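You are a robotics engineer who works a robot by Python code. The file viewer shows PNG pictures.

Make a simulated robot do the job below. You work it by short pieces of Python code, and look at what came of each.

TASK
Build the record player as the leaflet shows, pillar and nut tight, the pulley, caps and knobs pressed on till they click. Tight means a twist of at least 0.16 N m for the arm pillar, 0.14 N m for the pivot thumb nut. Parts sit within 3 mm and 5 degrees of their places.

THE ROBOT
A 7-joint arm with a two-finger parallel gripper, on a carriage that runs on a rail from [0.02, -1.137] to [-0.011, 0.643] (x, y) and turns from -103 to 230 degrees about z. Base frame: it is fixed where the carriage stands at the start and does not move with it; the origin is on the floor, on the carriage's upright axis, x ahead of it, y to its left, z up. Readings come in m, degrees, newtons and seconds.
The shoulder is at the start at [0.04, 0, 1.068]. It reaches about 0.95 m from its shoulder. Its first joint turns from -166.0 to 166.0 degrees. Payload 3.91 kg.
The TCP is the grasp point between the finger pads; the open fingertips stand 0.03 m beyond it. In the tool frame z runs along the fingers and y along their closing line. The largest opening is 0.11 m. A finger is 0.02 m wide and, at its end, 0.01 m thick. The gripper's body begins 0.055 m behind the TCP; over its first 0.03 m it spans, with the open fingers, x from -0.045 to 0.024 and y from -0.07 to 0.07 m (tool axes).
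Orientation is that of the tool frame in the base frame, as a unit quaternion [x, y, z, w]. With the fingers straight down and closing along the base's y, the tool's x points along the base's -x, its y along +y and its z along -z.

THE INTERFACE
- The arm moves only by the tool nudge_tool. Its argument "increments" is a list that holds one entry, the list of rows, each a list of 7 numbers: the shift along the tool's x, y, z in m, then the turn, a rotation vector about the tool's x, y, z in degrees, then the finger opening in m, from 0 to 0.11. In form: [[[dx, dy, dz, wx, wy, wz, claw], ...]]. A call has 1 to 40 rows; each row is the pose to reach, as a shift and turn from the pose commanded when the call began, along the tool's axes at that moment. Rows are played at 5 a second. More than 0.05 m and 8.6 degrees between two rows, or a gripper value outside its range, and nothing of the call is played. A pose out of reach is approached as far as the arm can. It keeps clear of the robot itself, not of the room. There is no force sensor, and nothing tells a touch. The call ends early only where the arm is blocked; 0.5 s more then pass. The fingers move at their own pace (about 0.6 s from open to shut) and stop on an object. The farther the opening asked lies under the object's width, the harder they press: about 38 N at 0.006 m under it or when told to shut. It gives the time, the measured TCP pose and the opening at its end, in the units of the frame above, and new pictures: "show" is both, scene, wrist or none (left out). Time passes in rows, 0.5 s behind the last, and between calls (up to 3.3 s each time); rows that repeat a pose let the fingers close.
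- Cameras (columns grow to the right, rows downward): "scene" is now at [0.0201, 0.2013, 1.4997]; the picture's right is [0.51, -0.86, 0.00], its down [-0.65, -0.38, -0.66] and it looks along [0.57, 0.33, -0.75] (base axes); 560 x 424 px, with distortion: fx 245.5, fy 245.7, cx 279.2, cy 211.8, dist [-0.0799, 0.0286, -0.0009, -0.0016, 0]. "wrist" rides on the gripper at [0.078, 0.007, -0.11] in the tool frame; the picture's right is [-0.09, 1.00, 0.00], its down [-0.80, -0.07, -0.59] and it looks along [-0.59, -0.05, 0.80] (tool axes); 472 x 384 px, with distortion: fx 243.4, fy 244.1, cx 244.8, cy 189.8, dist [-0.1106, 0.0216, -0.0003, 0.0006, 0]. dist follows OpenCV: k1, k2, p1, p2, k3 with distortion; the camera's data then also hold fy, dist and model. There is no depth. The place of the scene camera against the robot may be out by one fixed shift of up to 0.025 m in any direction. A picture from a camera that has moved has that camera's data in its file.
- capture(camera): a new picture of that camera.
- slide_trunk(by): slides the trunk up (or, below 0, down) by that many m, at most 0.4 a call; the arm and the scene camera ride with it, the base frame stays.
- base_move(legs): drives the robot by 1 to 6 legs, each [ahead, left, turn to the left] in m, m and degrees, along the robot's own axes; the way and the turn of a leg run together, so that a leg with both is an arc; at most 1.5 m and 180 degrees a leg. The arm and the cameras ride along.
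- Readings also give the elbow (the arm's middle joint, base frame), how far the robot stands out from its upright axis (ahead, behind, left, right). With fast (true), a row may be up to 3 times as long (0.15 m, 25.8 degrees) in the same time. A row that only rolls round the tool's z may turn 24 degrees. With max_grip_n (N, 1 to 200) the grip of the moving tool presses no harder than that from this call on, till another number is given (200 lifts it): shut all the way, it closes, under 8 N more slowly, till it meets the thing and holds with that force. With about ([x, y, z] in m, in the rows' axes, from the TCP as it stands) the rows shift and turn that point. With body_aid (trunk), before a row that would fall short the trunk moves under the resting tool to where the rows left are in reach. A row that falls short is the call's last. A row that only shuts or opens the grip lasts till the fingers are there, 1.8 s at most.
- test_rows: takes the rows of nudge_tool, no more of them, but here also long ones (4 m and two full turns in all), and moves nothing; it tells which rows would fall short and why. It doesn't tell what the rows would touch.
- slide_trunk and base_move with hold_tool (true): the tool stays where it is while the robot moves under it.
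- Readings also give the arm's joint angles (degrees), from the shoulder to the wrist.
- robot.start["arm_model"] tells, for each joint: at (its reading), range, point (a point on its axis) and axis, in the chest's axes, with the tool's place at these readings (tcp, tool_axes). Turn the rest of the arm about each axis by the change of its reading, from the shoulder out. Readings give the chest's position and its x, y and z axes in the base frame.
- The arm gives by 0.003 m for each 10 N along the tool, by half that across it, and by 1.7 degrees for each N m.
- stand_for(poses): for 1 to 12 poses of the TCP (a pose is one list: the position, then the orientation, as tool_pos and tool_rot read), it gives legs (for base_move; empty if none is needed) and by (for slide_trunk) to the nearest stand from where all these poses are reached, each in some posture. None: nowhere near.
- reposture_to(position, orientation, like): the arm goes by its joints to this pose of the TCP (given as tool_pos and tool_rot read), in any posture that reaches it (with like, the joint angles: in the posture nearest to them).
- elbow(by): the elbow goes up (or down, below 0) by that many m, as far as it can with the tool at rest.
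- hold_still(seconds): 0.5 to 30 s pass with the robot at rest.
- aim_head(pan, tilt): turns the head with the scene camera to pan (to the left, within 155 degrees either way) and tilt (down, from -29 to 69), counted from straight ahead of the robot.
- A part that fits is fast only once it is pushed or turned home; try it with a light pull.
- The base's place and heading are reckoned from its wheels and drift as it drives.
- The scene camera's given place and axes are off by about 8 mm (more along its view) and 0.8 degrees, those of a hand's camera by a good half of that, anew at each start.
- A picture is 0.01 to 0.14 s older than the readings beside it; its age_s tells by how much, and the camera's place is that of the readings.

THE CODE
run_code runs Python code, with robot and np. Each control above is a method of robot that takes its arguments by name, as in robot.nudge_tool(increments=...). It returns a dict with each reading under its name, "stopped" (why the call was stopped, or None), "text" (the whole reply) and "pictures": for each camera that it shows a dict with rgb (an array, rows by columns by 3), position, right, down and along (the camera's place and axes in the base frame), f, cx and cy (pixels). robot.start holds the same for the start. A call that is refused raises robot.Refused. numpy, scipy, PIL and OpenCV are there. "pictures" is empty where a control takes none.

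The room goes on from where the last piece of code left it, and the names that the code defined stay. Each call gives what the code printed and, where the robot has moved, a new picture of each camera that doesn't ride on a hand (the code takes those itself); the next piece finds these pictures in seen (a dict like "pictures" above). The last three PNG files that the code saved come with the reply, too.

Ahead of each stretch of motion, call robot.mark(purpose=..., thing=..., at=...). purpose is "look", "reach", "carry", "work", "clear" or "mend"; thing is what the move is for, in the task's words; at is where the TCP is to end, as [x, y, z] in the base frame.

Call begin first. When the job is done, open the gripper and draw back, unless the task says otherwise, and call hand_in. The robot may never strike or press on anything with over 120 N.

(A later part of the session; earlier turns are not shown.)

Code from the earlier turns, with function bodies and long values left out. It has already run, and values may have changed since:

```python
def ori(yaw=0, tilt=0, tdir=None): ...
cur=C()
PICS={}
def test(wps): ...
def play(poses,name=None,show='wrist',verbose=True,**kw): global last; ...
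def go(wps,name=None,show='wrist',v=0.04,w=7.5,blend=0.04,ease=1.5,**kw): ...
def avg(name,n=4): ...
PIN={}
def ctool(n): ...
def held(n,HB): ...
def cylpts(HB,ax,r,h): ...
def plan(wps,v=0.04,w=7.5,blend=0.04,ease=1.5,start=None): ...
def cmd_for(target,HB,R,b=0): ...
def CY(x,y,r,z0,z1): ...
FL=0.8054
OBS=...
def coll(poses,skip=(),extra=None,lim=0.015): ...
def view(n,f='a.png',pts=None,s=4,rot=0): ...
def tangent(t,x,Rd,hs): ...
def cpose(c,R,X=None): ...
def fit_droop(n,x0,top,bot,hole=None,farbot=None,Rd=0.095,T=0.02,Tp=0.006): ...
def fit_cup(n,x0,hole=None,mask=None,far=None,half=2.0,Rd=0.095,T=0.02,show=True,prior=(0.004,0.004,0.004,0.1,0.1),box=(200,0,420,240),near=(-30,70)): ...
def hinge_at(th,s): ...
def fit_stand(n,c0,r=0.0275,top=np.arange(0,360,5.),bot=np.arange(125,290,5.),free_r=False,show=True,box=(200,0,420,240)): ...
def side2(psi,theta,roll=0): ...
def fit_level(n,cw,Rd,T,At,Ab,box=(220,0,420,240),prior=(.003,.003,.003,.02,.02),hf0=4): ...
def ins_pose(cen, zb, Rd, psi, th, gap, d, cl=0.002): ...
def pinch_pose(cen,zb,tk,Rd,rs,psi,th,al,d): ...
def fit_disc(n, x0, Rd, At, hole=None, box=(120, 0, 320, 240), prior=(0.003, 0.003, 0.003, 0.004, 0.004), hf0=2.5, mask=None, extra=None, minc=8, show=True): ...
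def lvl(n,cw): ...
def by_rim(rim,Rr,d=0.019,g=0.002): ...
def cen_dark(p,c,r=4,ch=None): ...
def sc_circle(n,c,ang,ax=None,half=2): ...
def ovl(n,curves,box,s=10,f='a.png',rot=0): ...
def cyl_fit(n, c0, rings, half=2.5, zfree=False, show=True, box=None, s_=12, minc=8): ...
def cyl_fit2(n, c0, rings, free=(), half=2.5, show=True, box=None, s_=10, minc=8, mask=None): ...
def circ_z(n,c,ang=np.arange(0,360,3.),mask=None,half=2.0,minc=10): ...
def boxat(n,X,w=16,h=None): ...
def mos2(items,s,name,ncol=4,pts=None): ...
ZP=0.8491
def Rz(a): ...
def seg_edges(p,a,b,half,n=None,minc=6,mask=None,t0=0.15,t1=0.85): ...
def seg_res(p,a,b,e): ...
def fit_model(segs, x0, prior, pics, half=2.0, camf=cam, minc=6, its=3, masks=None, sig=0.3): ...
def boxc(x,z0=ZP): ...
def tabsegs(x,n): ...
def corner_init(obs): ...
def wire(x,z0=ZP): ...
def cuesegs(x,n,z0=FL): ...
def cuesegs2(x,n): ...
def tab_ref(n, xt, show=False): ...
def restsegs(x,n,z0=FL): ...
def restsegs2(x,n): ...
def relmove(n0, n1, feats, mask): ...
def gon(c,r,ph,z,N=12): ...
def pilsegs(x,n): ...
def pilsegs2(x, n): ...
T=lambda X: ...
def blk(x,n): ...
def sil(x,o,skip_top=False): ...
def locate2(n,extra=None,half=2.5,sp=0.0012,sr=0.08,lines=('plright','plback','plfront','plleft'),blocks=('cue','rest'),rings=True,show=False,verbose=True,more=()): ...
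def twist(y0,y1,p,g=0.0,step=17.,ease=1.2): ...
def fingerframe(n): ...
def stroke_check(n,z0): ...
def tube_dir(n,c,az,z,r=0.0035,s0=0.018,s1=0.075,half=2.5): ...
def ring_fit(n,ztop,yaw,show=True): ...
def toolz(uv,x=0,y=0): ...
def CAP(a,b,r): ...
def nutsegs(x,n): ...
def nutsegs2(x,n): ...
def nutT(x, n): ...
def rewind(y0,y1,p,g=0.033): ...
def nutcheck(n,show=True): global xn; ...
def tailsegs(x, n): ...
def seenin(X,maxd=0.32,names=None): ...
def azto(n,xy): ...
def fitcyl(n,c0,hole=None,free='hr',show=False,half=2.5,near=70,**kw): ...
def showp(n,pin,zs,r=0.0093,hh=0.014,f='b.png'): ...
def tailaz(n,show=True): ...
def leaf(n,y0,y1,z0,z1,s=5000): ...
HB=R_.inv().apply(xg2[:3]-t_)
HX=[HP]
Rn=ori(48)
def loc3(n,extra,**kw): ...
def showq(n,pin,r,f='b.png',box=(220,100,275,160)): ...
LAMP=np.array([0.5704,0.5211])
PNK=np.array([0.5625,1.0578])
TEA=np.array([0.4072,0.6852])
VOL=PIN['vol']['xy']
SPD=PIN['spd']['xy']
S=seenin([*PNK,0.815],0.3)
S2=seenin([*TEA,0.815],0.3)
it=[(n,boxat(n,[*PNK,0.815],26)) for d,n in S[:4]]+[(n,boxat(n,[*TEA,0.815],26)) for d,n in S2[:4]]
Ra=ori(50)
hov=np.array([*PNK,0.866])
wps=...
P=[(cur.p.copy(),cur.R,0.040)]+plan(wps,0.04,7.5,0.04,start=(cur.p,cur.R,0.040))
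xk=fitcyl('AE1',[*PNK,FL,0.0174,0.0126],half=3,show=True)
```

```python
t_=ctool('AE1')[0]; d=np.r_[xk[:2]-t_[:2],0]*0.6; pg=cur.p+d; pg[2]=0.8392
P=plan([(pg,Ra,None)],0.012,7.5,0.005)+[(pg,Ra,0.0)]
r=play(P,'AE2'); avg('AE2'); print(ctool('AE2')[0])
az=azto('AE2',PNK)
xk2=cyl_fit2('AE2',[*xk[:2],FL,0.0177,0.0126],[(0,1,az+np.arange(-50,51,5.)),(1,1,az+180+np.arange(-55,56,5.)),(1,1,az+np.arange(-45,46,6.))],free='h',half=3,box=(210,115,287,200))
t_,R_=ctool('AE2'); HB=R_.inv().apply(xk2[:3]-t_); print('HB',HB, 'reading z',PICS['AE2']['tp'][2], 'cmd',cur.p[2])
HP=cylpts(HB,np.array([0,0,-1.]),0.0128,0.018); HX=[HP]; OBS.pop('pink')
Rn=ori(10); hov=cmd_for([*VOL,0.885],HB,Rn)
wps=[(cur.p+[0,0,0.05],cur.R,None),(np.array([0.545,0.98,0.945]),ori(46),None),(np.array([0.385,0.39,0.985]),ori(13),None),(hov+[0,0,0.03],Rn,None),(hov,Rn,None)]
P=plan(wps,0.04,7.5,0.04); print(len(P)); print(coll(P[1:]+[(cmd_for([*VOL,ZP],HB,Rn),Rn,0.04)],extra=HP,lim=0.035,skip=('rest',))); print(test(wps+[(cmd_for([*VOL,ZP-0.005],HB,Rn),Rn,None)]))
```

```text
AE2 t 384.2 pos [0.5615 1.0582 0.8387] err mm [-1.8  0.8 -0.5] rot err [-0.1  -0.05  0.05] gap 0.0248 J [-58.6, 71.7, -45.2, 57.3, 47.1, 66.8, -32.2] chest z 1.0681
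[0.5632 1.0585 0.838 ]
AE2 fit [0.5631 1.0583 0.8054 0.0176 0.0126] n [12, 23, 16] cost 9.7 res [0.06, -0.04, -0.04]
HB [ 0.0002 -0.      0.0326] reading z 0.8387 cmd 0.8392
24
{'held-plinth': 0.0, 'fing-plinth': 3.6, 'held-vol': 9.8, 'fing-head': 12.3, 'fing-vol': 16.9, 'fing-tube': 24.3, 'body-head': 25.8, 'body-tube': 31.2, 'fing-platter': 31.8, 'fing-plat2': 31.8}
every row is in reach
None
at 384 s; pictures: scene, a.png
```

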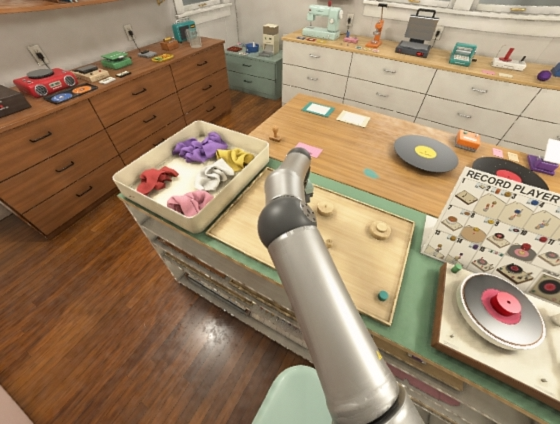

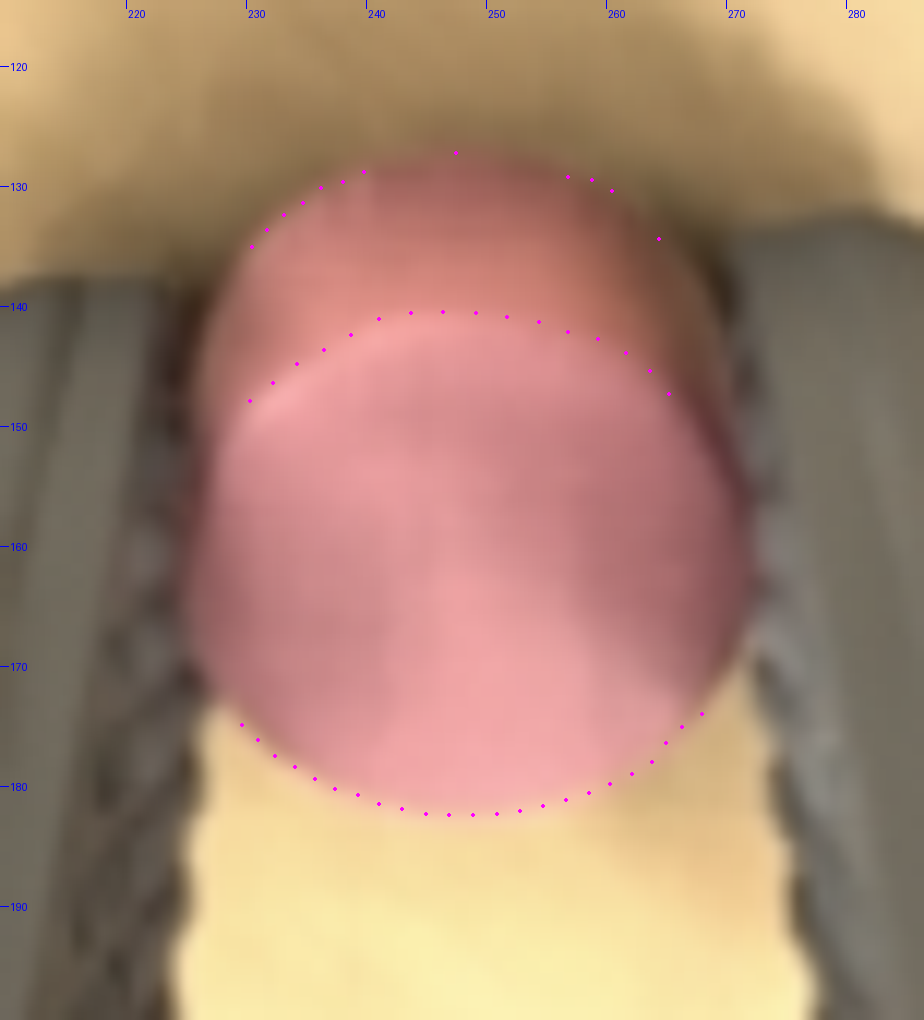

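```python
hov=cmd_for([*VOL,0.882],HB,Rn); wps[-2:]=[(hov+[0,0,0.035],Rn,None),(hov,Rn,None)]; P=plan(wps,0.04,7.5,0.04)
print(coll(P[1:],extra=HP,lim=0.035,skip=('rest',)))
robot.mark(purpose='carry',thing='pink volume knob',at=list(cmd_for([*VOL,ZP],HB,Rn)))
r=play(P,'AE3'); avg('AE3'); O=locate2('AE3',HX,show=True)
print('held',held('AE3',HB),'VOL',VOL); showq('AE3',VOL,0.0126,box=(215,100,280,160))
```

```text
{'held-vol': 21.4, 'fing-vol': 22.6, 'held-plinth': 32.9}
AE3 t 390.0 pos [0.372  0.3187 0.9144] err mm [ 0.5 -0.9 -0.2] rot err [-0.1  -0.12 -0.13] gap 0.0248 J [-1.9, 42.9, -56.5, 114.6, 48.2, 49.7, -92.2] chest z 1.0676
locate AE3 [ 0.58 -0.16 -0.62] [-0.05  0.01 -0.02] sd [0.16 0.32 0.28] {'plright': 0.1, 'plfront': 0.1, 'rest0': 0.2, 'rest2': 0.5, 'plat': 0.0} track [ 0.44 -1.17 -1.82]
held [0.3717 0.3184 0.8802] VOL [0.3712 0.3196]
at 390 s; pictures: scene, a.png, b.png
```

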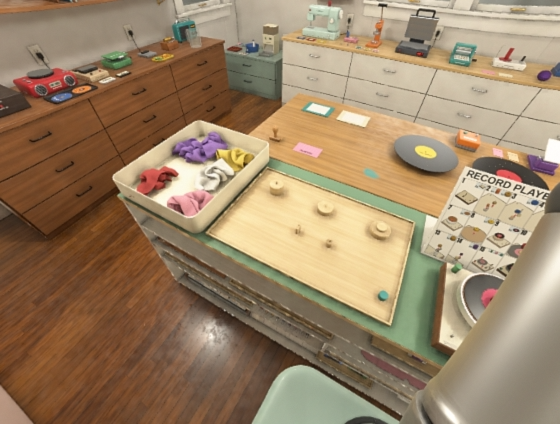

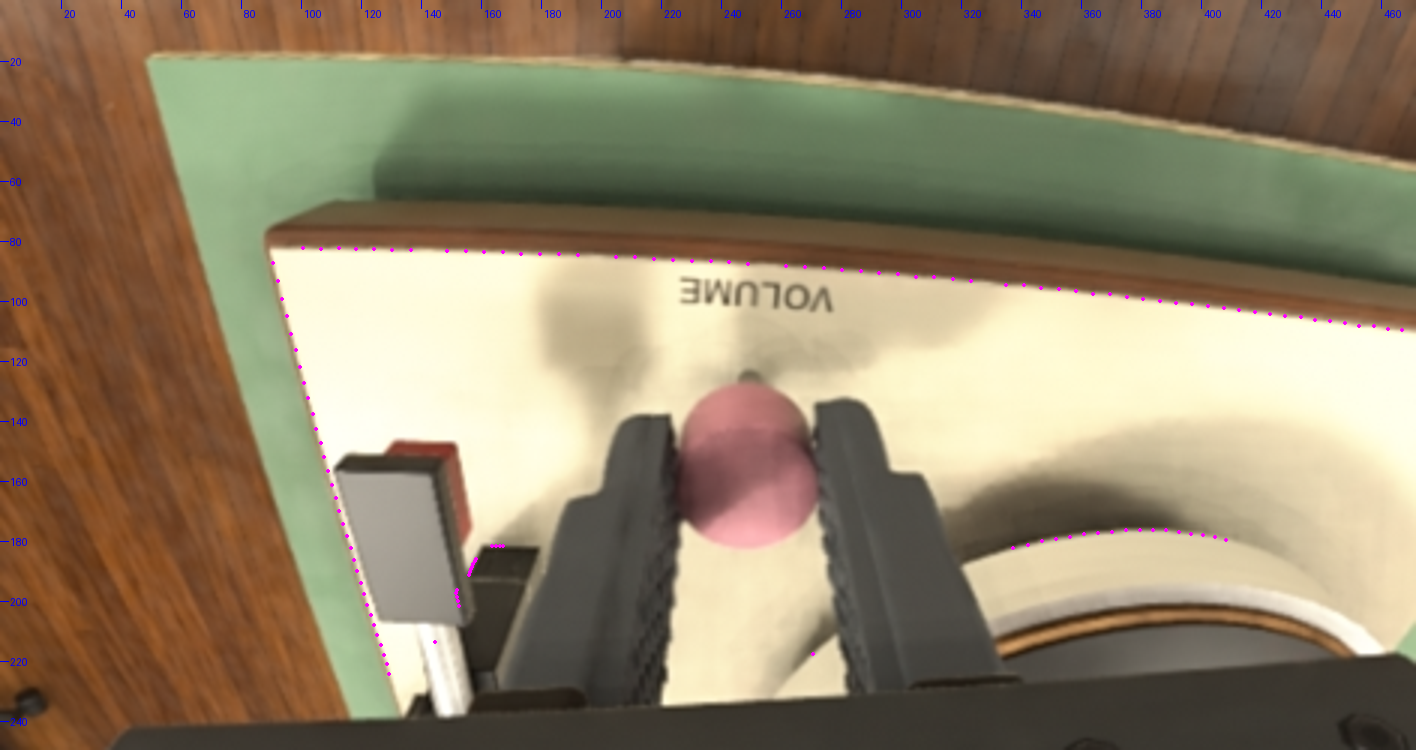

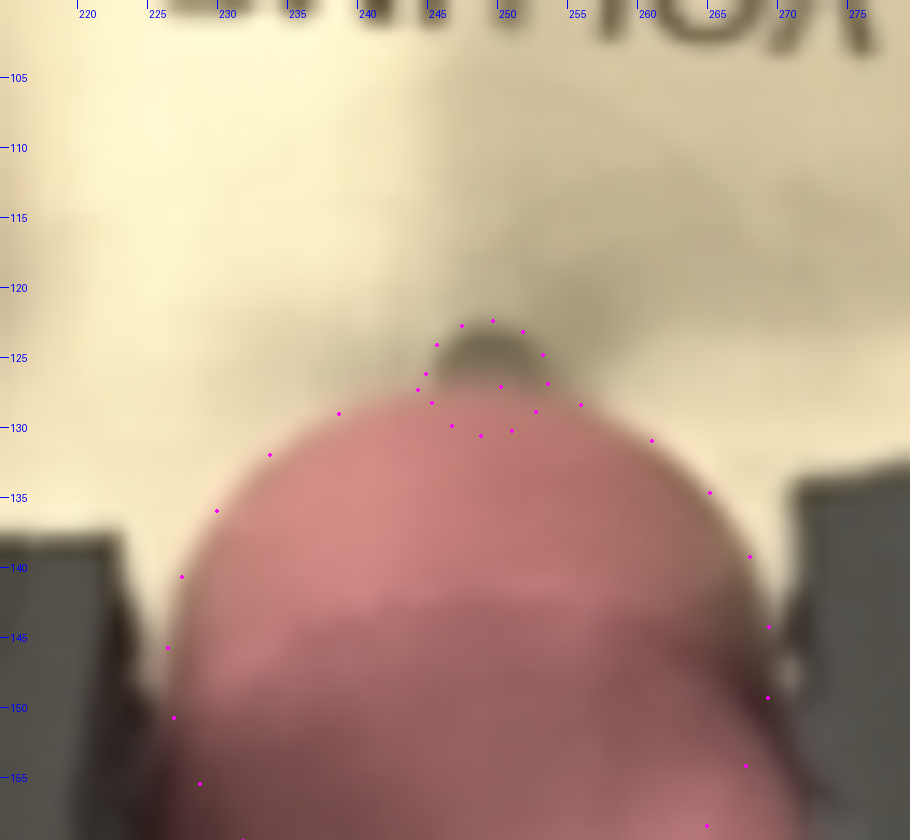

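```python
h=held('AE3',HB); d=np.r_[VOL-h[:2],0]*0.55
r=go([(cur.p+d+[0,0,0.866-h[2]],Rn,None)],'AE4',v=0.007,blend=0.002); avg('AE4'); O=locate2('AE4',HX,blocks=())
print('held',held('AE4',HB),'VOL',VOL); showq('AE4',VOL,0.0126,box=(215,100,280,160))
```

```text
AE4 t 391.3 pos [0.3712 0.321  0.9   ] err mm [-0.   0.8 -0.4] rot err [-0.1  -0.12 -0.13] gap 0.0248 J [-0.9, 43.8, -54.9, 115.1, 49.5, 48.1, -93.1] chest z 1.0676
locate AE4 [-0.32 -0.55  1.65] [-0.03 -0.    0.03] sd [0.16 0.36 0.3 ] {'plright': 0.0, 'plfront': 0.1, 'plat': 0.0} track [ 0.08 -0.17 -0.8 ]
held [0.3711 0.32   0.867 ] VOL [0.3712 0.3196]
at 391 s; pictures: scene, b.png
```

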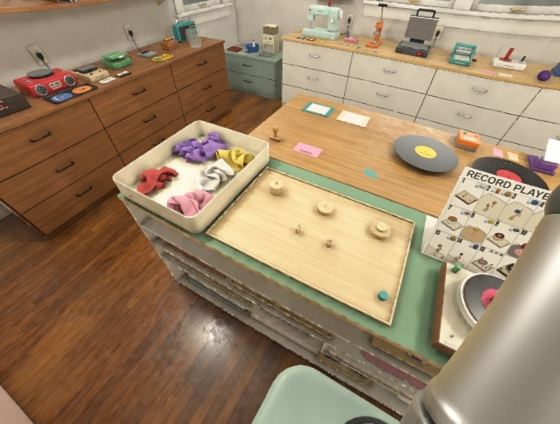

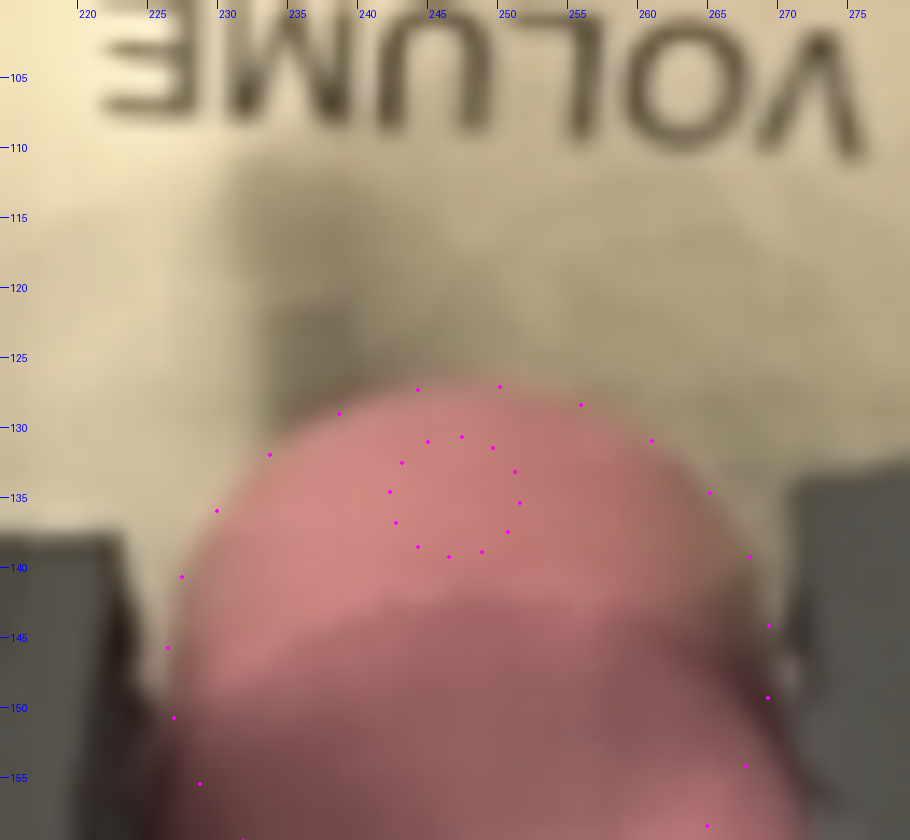

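```python
h=held('AE4',HB)
r=go([(cur.p+[0.0001,-0.0002,0.8545-h[2]],Rn,None)],'AE5',v=0.004,blend=0.001); avg('AE5'); O=locate2('AE5',HX,blocks=())
print('held',held('AE5',HB),'VOL',VOL); mos2([(n,(215,105,280,195)) for n in('AE4','AE5')],8,'b.png',ncol=2)
```

```text
AE5 t 392.7 pos [0.3715 0.3206 0.8884] err mm [0.2 0.6 0.5] rot err [-0.01  0.11 -0.02] gap 0.0248 J [0.0, 44.8, -53.4, 115.2, 50.6, 46.8, -93.8] chest z 1.0676
locate AE5 [ 0.61 -0.99  0.36] [-0.05  0.    0.04] sd [0.15 0.56 0.29] {'plright': 0.0, 'plfront': 0.0, 'plat': 0.1} track [-0.09 -0.29 -0.42]
held [0.3709 0.3197 0.8549] VOL [0.3712 0.3196]
at 393 s; pictures: scene, b.png
```

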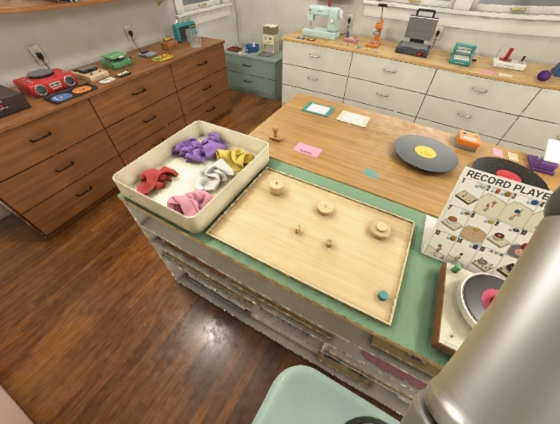

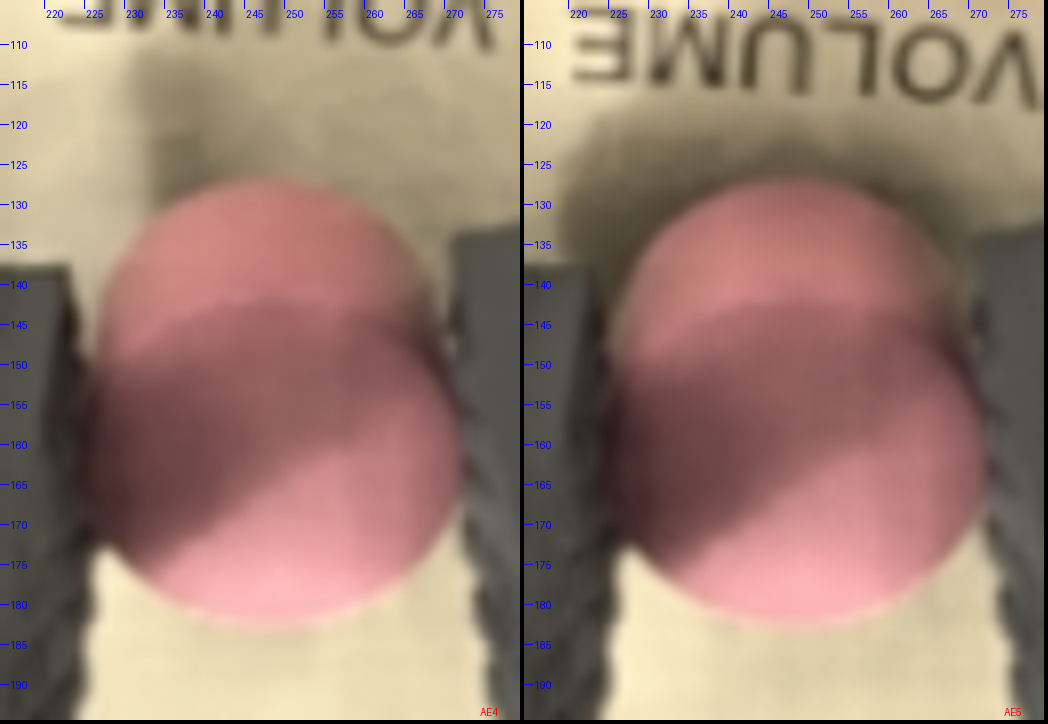

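```python
robot.mark(purpose='work',thing='pink volume knob',at=list(cmd_for([*VOL,ZP],HB,Rn)))
r=go([(cur.p+[0.0001,0,-0.0101],Rn,None)],'AE6',v=0.003,blend=0.001); avg('AE6'); O=locate2('AE6',HX,blocks=())
print('held',held('AE6',HB),'VOL',VOL); mos2([(n,(215,105,280,195)) for n in('AE5','AE6')],8,'b.png',ncol=2)
```

```text
AE6 t 393.9 pos [0.371  0.3185 0.8834] err mm [-0.4 -1.5  5.6] rot err [ 0.    0.   -0.02] gap 0.0248 J [0.7, 45.3, -52.6, 115.2, 51.2, 46.3, -94.3] chest z 1.0678
locate AE6 [ 0.06 -0.73  1.02] [-0.01  0.   -0.  ] sd [0.14 0.28 0.25] {'plright': 0.0, 'plfront': 0.0, 'plat': 0.0} track [-0.57 -0.73  4.77]
held [0.3706 0.3193 0.85  ] VOL [0.3712 0.3196]
at 394 s; pictures: scene, b.png
```

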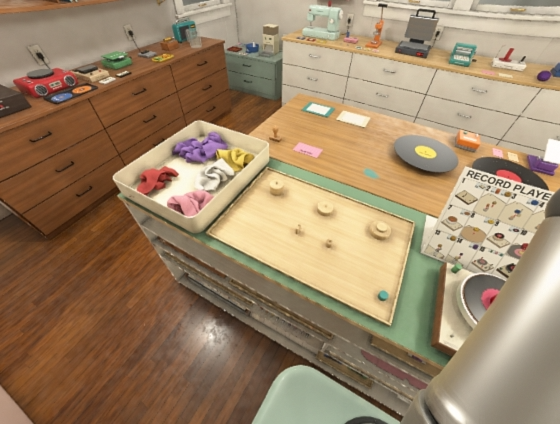

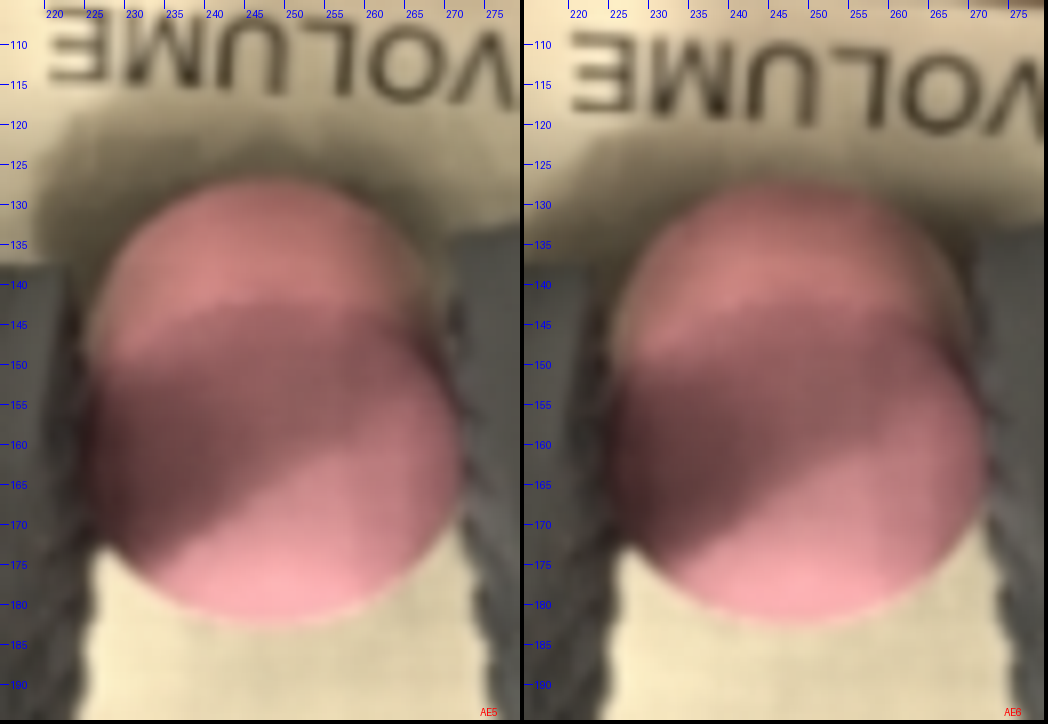

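```python
r=go([(cur.p+[0,0,0.0074],Rn,None)],'AE7',v=0.004,blend=0.001); avg('AE7'); O=locate2('AE7',HX,blocks=())
print('held',held('AE7',HB),'VOL',VOL); mos2([(n,(215,105,280,195)) for n in('AE6','AE7')],8,'b.png',ncol=2)
```

```text
AE7 t 395.0 pos [0.3711 0.3185 0.8834] err mm [-0.3 -1.5 -1.8] rot err [ 0.1   0.12 -0.02] gap 0.0248 J [0.1, 45.6, -53.4, 115.2, 51.7, 46.9, -94.7] chest z 1.0677
locate AE7 [ 0.13 -0.75  1.09] [-0.01  0.   -0.01] sd [0.14 0.28 0.25] {'plright': 0.0, 'plfront': 0.0, 'plat': 0.0} track [-0.52 -0.69 -2.59]
held [0.3706 0.3193 0.85  ] VOL [0.3712 0.3196]
at 395 s; pictures: scene, b.png
```

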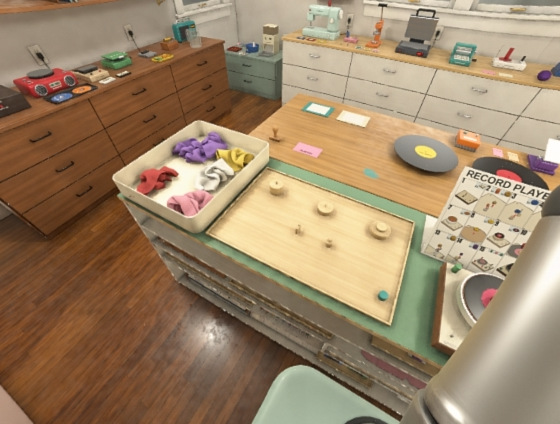

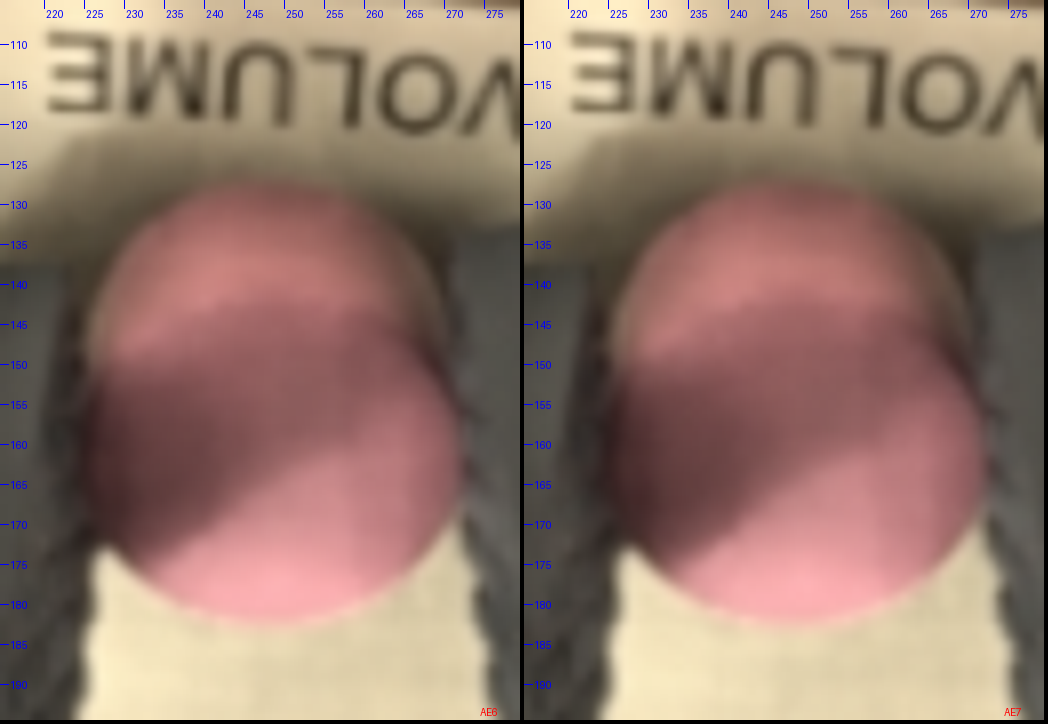

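```python
TEA=np.array([0.4069,0.6851]); OBS['pknob']=CY(*VOL,0.0128,ZP,0.868); OBS.pop('rest',None)
Ra=ori(10); hov=np.array([*TEA,0.866])
wps=[(cur.p+[0,0,0.075],cur.R,None),(np.array([0.375,0.45,0.97]),ori(10),0.040),(np.array([0.40,0.65,0.935]),ori(10),None),(hov+[0,0,0.03],Ra,None),(hov,Ra,None)]
P=[(cur.p.copy(),cur.R,0.038)]+plan([(a,b,None) for a,b,c in wps],0.04,7.5,0.04,start=(cur.p,cur.R,0.038)); print(len(P)); print(coll(P+[(np.array([*TEA,0.8384]),Ra,0.038)],lim=0.035)); print(test(wps))
print([np.round((q[0]-cur.p)*1e3,0) for q in P])
```

```text
15
{'fing-floor': 4.0, 'fing-rimR': 4.2, 'fing-pknob': 5.8, 'fing-teal': 6.0, 'fing-plinth': 7.1, 'fing-table': 8.4, 'fing-head': 13.8, 'fing-vol': 15.5, 'fing-tube': 25.7, 'body-head': 29.3, 'fing-platter': 32.0, 'fing-plat2': 32.0, 'body-tube': 34.8}
every row is in reach
None
[array([0., 0., 0.]), array([ 0.,  0., 13.]), array([ 0.,  0., 48.]), array([ 1., 23., 76.]), array([ 2., 61., 80.]), array([ 3., 99., 82.]), array([  5., 137.,  82.]), array([  9., 175.,  77.]), array([ 14., 212.,  70.]), array([ 19., 249.,  64.]), array([ 23., 287.,  57.]), array([ 28., 324.,  49.]), array([ 33., 352.,  25.]), array([ 35., 365.,  -6.]), array([ 35., 365., -19.])]
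at 395 s; pictures: scene
```

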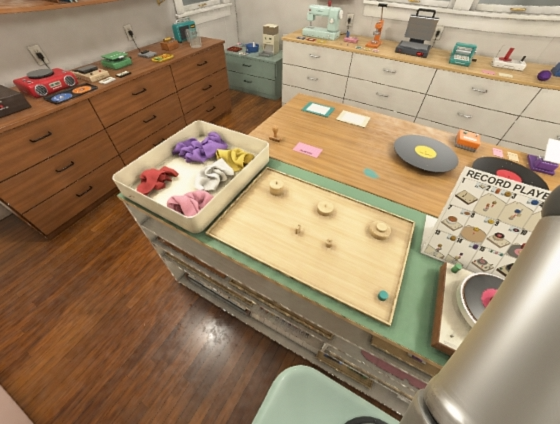

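```python
for yw in(-30,-45,-60,-75,-90,60): print(yw,coll([(np.array([*TEA,0.8384]),ori(yw),0.038)],lim=0.04,skip=('floor','table','teal')))
for yw in(0,-20,-35,-50): print('spd',yw,coll([(np.array([*SPD,ZP+0.033]),ori(yw),0.038)],lim=0.05,skip=('plinth','spd')))
```

```text
-30 {'fing-rimR': 4.4}
-45 {'fing-rimR': 7.2, 'fing-rimF': 37.9}
-60 {'fing-rimR': 11.8, 'fing-rimF': 35.4}
-75 {'fing-rimR': 18.1, 'fing-rimF': 35.0}
-90 {'fing-rimR': 24.5, 'fing-rimF': 36.3}
60 {'fing-rimR': 11.1, 'fing-rimF': 35.6}
spd 0 {'fing-platter': 22.8, 'fing-plat2': 22.8, 'body-plat2': 40.1, 'body-platter': 40.8, 'lump-plat2': 45.1, 'lump-platter': 45.8}
spd -20 {'fing-platter': 33.7, 'fing-plat2': 33.7, 'body-plat2': 43.0, 'body-platter': 43.6, 'lump-plat2': 45.1, 'lump-platter': 45.8}
spd -35 {'fing-platter': 40.4, 'fing-plat2': 40.4, 'lump-plat2': 45.2, 'body-plat2': 45.6, 'lump-platter': 45.9, 'body-platter': 46.2}
spd -50 {'fing-platter': 35.9, 'fing-plat2': 35.9, 'body-plat2': 43.9, 'body-platter': 44.6, 'lump-plat2': 45.1, 'lump-platter': 45.8}
at 395 s; pictures: none, as the robot has not moved
```

```python
Ra=ori(-70); hov=np.array([*TEA,0.866])
wps=[(cur.p+[0,0,0.075],cur.R,None),(np.array([0.375,0.45,0.97]),ori(-18),None),(np.array([0.40,0.65,0.94]),ori(-62),None),(hov+[0,0,0.035],Ra,None),(hov,Ra,None)]
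P=[(cur.p.copy(),cur.R,0.038)]+plan(wps,0.036,7.5,0.04,start=(cur.p,cur.R,0.038)); print(len(P)); print(coll(P+[(np.array([*TEA,0.8384]),Ra,0.038)],lim=0.035))
robot.mark(purpose='clear',thing='pink volume knob',at=list(cur.p+[0,0,0.075]))
robot.mark(purpose='reach',thing='teal speed knob',at=[*TEA,0.8384])
r=play(P,'AF1'); avg('AF1')
xk=fitcyl('AF1',[*TEA,FL,0.0174,0.0126],half=3,show=True); print(ctool('AF1')[0])
view('AF1','b.png',s=3)
```

```text
17
{'fing-floor': 4.0, 'fing-teal': 5.7, 'fing-pknob': 5.8, 'fing-plinth': 7.1, 'fing-table': 8.4, 'fing-head': 13.8, 'fing-vol': 15.5, 'fing-rimR': 15.9, 'fing-tube': 25.7, 'body-head': 29.3, 'fing-platter': 32.0, 'fing-plat2': 32.0, 'body-tube': 34.8, 'fing-rimF': 34.9}
AF1 t 399.0 pos [0.407  0.6848 0.8653] err mm [ 0.1 -0.3 -0.7] rot err [-0.04 -0.25  0.04] gap 0.0379 J [-66.1, 57.6, -71.3, 130.1, 73.8, 56.4, 15.9] chest z 1.0676
AF1 fit [0.4068 0.6853 0.8054 0.0184 0.0125] n [24, 27, 15] cost 13.2 res [-0.09, -0.01, -0.04]
[0.406  0.6847 0.865 ]
at 399 s; pictures: scene, a.png, b.png
```

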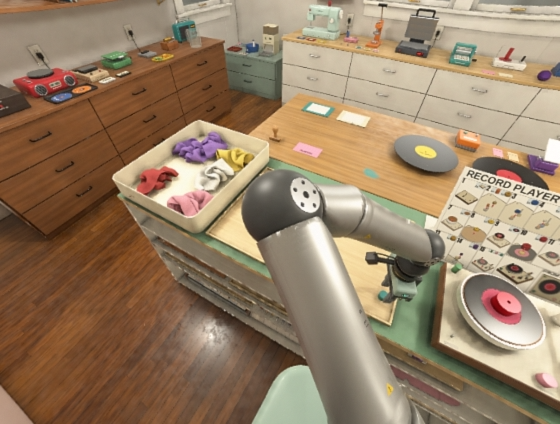

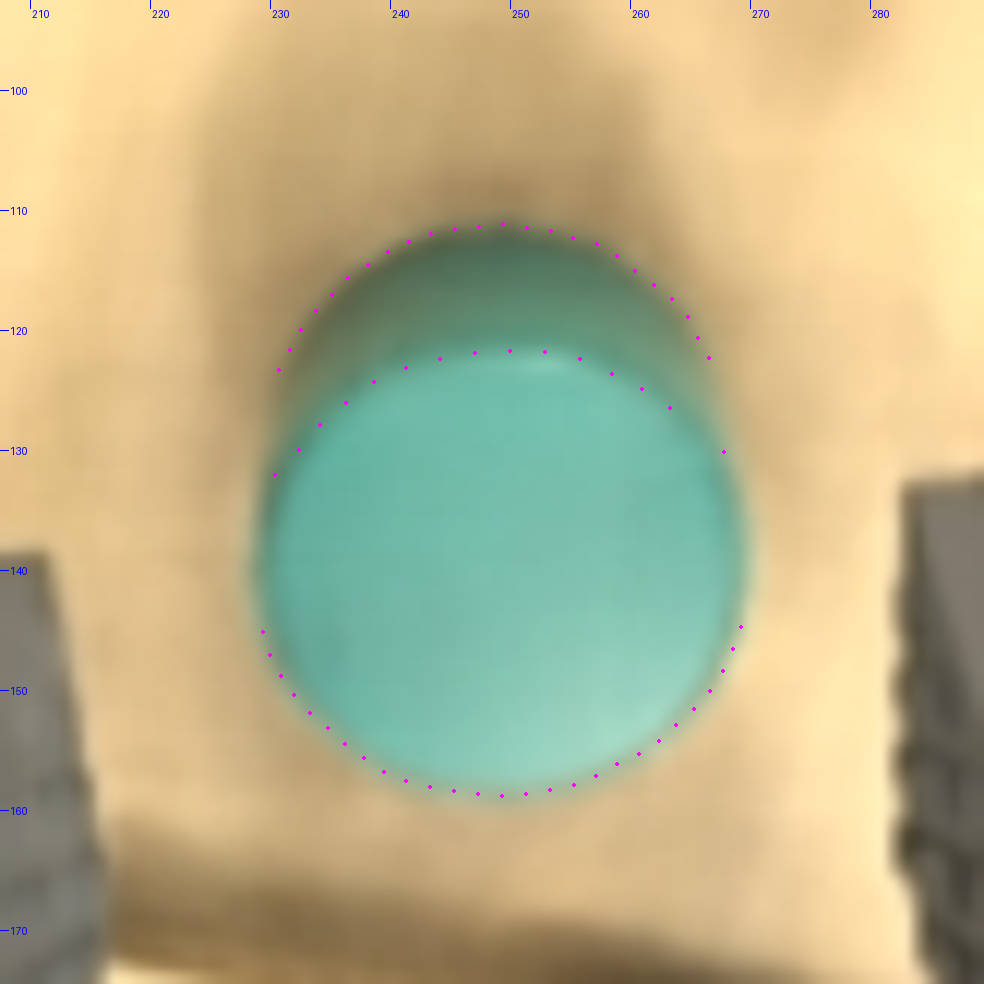

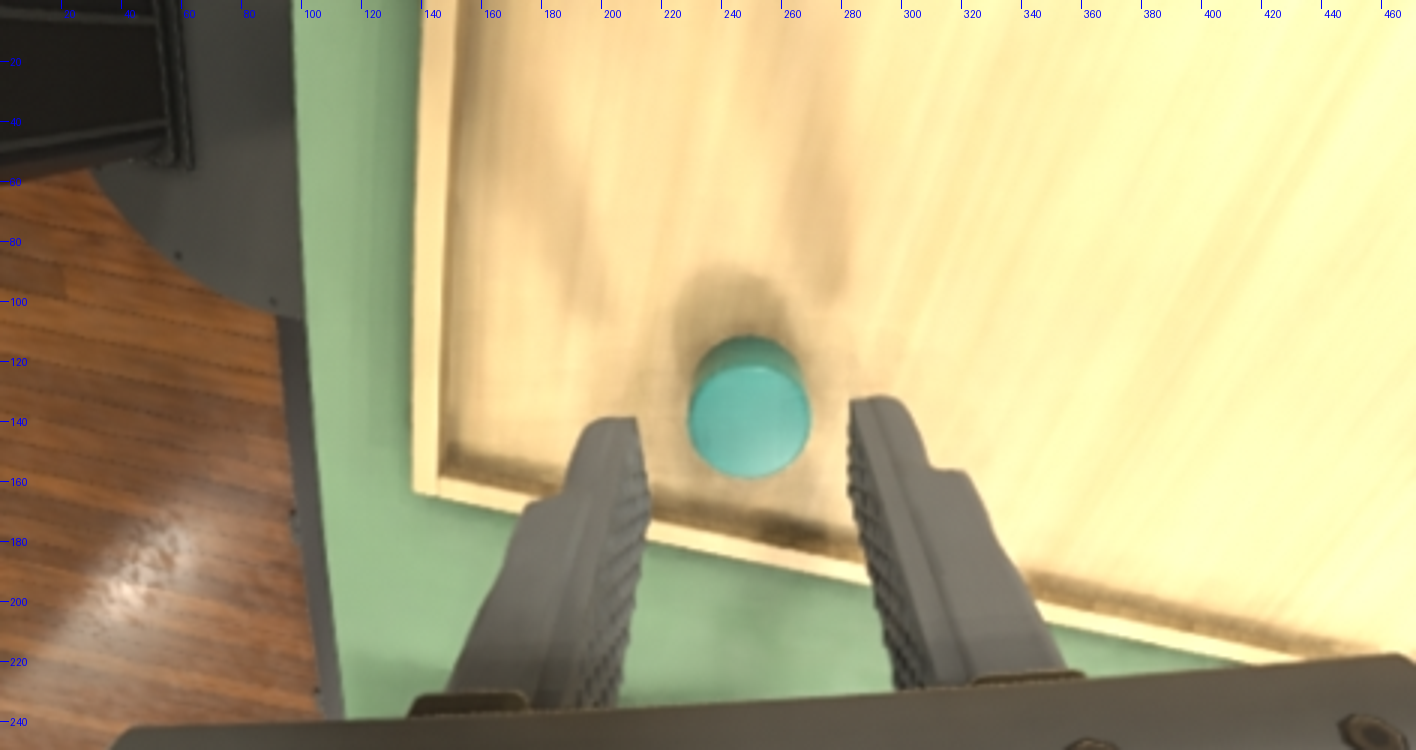

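```python
t_=ctool('AF1')[0]; d=np.r_[xk[:2]-t_[:2],0]*0.6; pg=cur.p+d; pg[2]=0.8392
P=plan([(pg,Ra,None)],0.012,7.5,0.005)+[(pg,Ra,0.0)]
r=play(P,'AF2'); avg('AF2'); print(ctool('AF2')[0])
az=azto('AF2',TEA)
xk2=cyl_fit2('AF2',[*xk[:2],FL,0.0177,0.0126],[(0,1,az+np.arange(-50,51,5.)),(1,1,az+180+np.arange(-55,56,5.)),(1,1,az+np.arange(-45,46,6.))],free='h',half=3,box=(210,115,287,200))
t_,R_=ctool('AF2'); HB=R_.inv().apply(xk2[:3]-t_); print('HB',HB, 'reading z',PICS['AF2']['tp'][2], 'cmd',cur.p[2])
HP=cylpts(HB,np.array([0,0,-1.]),0.0128,0.018); HX=[HP]; OBS.pop('teal')
Rn=ori(-35); hov=cmd_for([*SPD,0.882],HB,Rn)
wps=[(cur.p+[0,0,0.06],cur.R,None),(np.array([0.39,0.62,0.94]),ori(-56),None),(hov+[0,0,0.025],Rn,None),(hov,Rn,None)]
P=plan(wps,0.032,7.5,0.03); print(len(P)); print(coll(P[1:]+[(cmd_for([*SPD,ZP],HB,Rn),Rn,0.04)],extra=HP,lim=0.035)); print(test(wps+[(cmd_for([*SPD,ZP-0.005],HB,Rn),Rn,None)]))
```

```text
AF2 t 400.6 pos [0.4082 0.6866 0.8395] err mm [0.8 1.2 0.3] rot err [-0.04 -0.25  0.11] gap 0.0244 J [-63.8, 59.5, -67.1, 129.7, 77.7, 54.3, 14.0] chest z 1.0676
[0.4087 0.6875 0.8388]
AF2 fit [0.409  0.6869 0.8054 0.0179 0.0126] n [21, 23, 16] cost 19.7 res [-0.03, 0.24, 0.39]
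HB [-0.0007  0.      0.0334] reading z 0.8395 cmd 0.8392
10
{'held-plinth': 0.0, 'fing-plinth': 4.4, 'held-spd': 9.3, 'fing-spd': 16.8}
every row is in reach
None
at 401 s; pictures: scene, a.png
```

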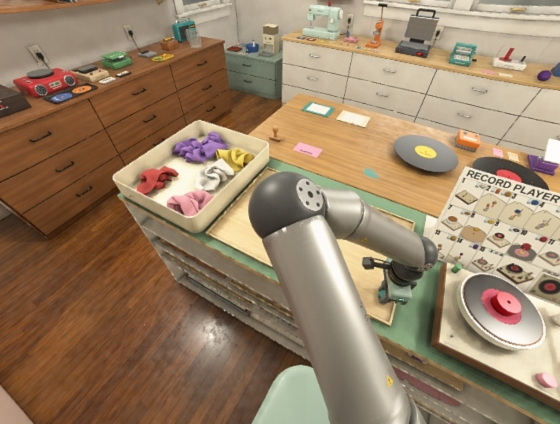

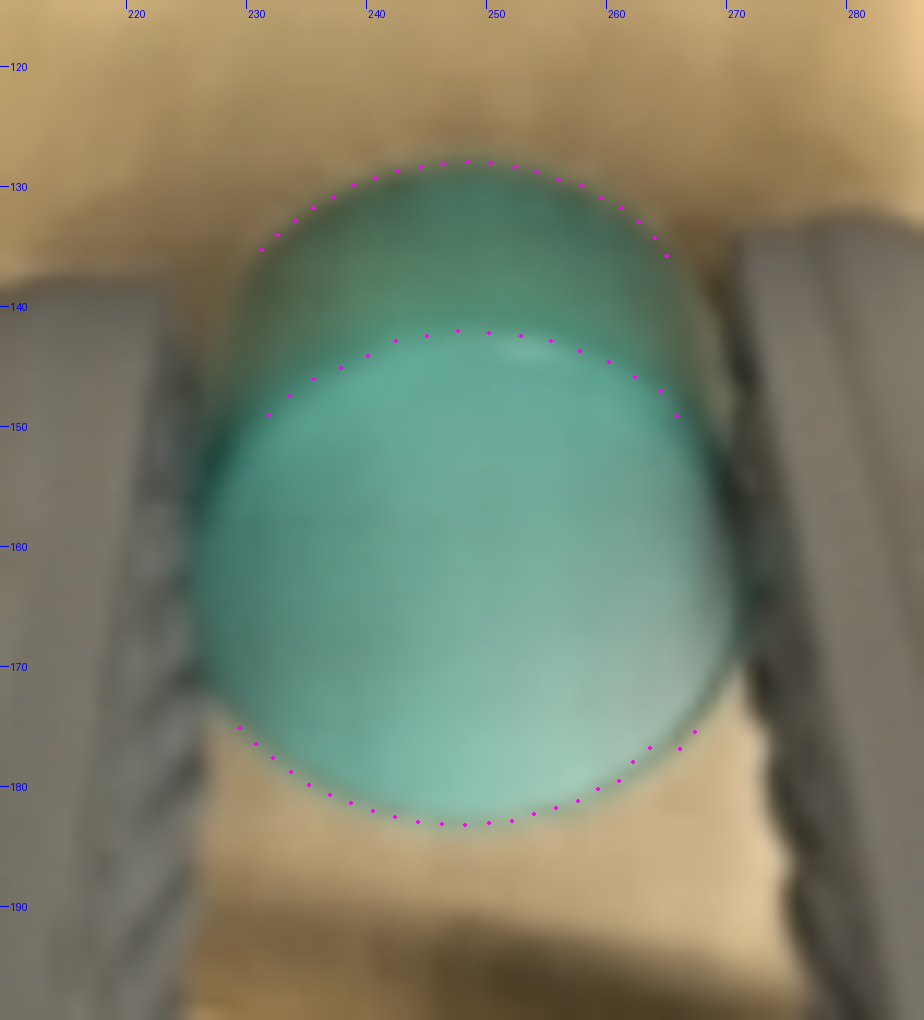

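```python
robot.mark(purpose='carry',thing='teal speed knob',at=list(cmd_for([*SPD,ZP],HB,Rn)))
r=play(P,'AF3'); avg('AF3'); O=locate2('AF3',HX,show=True,blocks=())
print('held',held('AF3',HB),'SPD',SPD); showq('AF3',SPD,0.0126,box=(215,100,280,160))
```

```text
AF3 t 403.1 pos [0.3677 0.5106 0.9156] err mm [1.  0.3 0.2] rot err [-0.18  0.18 -0.17] gap 0.0244 J [-41.6, 42.6, -72.9, 133.5, 58.1, 49.4, -37.5] chest z 1.0676
locate AF3 [ 0.89  1.18 -0.28] [-0.   -0.    0.07] sd [0.19 0.16 0.31] {'plfront': 0.1, 'plleft': 0.0, 'plat': 0.0} track [ 0.64  0.97 -0.64]
held [0.3678 0.5108 0.8814] SPD [0.3673 0.5099]
at 403 s; pictures: scene, a.png, b.png
```

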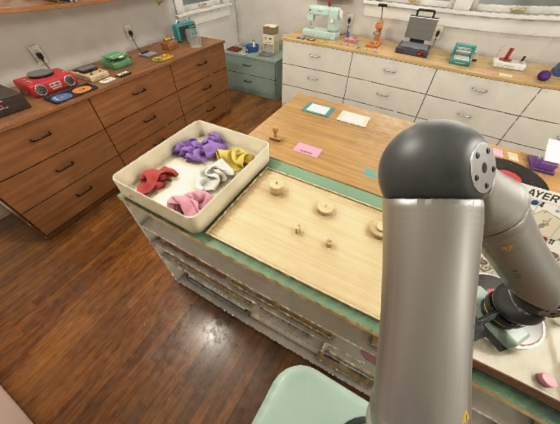

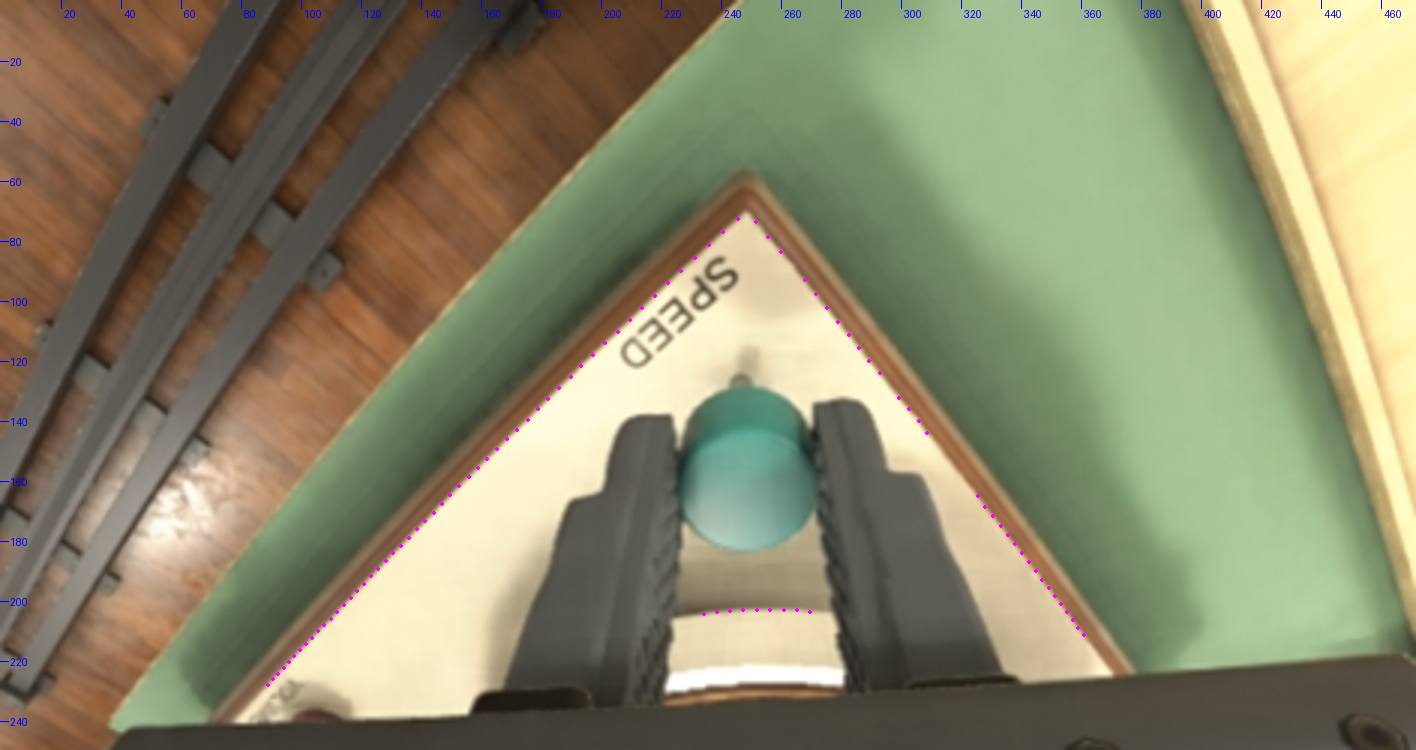

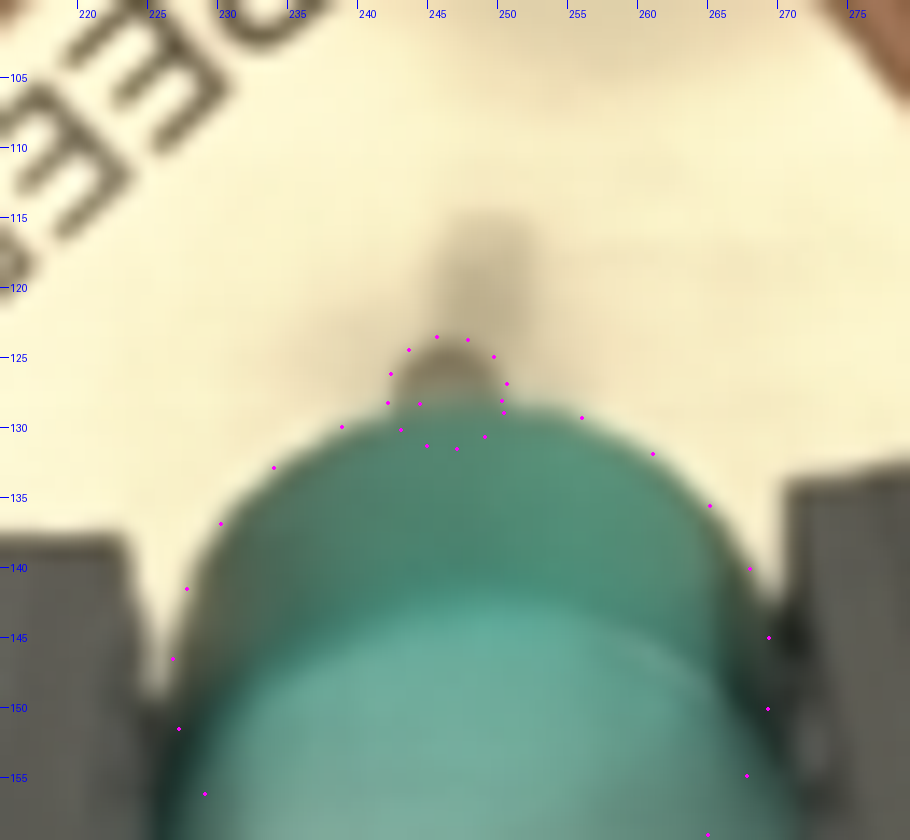

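```python
h=held('AF3',HB); d=np.r_[SPD-h[:2],0]*0.8
r=go([(cur.p+d+[0,0,0.866-h[2]],Rn,None)],'AF4',v=0.007,blend=0.002); avg('AF4'); O=locate2('AF4',HX,blocks=())
print('held',held('AF4',HB),'SPD',SPD)
```

```text
AF4 t 404.4 pos [0.3669 0.5093 0.8993] err mm [ 0.6 -0.3 -0.7] rot err [-0.18  0.18 -0.17] gap 0.0244 J [-39.5, 44.1, -70.3, 133.8, 61.1, 48.1, -39.8] chest z 1.0668
locate AF4 [ 0.55 -0.04 -0.35] [-0. -0.  0.] sd [0.15 0.13 0.26] {'plfront': 0.0, 'plleft': 0.0, 'plat': -0.0} track [ 0.67  0.37 -1.17]
held [0.3674 0.5095 0.8655] SPD [0.3673 0.5099]
at 404 s; pictures: scene
```

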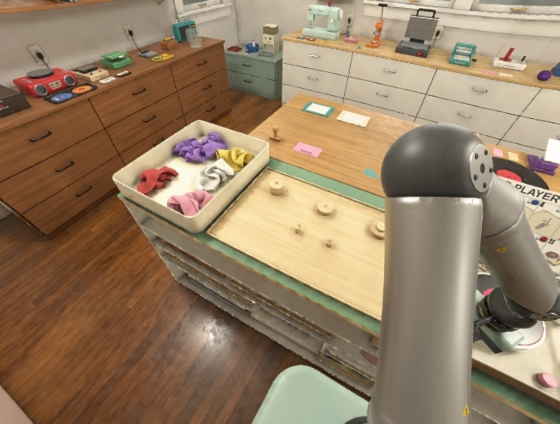

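```python
h=held('AF4',HB)
r=go([(cur.p+[0,0.0002,0.8545-h[2]],Rn,None)],'AF5',v=0.004,blend=0.001); avg('AF5'); O=locate2('AF5',HX,blocks=())
print('held',held('AF5',HB),'SPD',SPD); mos2([(n,(215,105,280,195)) for n in('AF4','AF5')],8,'b.png',ncol=2)
```

```text
AF5 t 405.5 pos [0.3664 0.5097 0.8891] err mm [ 0.1 -0.1  0. ] rot err [-0.18  0.18 -0.17] gap 0.0244 J [-38.3, 44.7, -68.3, 134.1, 62.9, 46.9, -40.9] chest z 1.0668
locate AF5 [-0.13  0.54 -0.07] [-0.    0.    0.04] sd [0.23 0.18 1.19] {'plfront': 0.0, 'plleft': -0.0} track [ 0.44  1.07 -0.81]
held [0.3672 0.5104 0.8549] SPD [0.3673 0.5099]
at 406 s; pictures: scene, b.png
```

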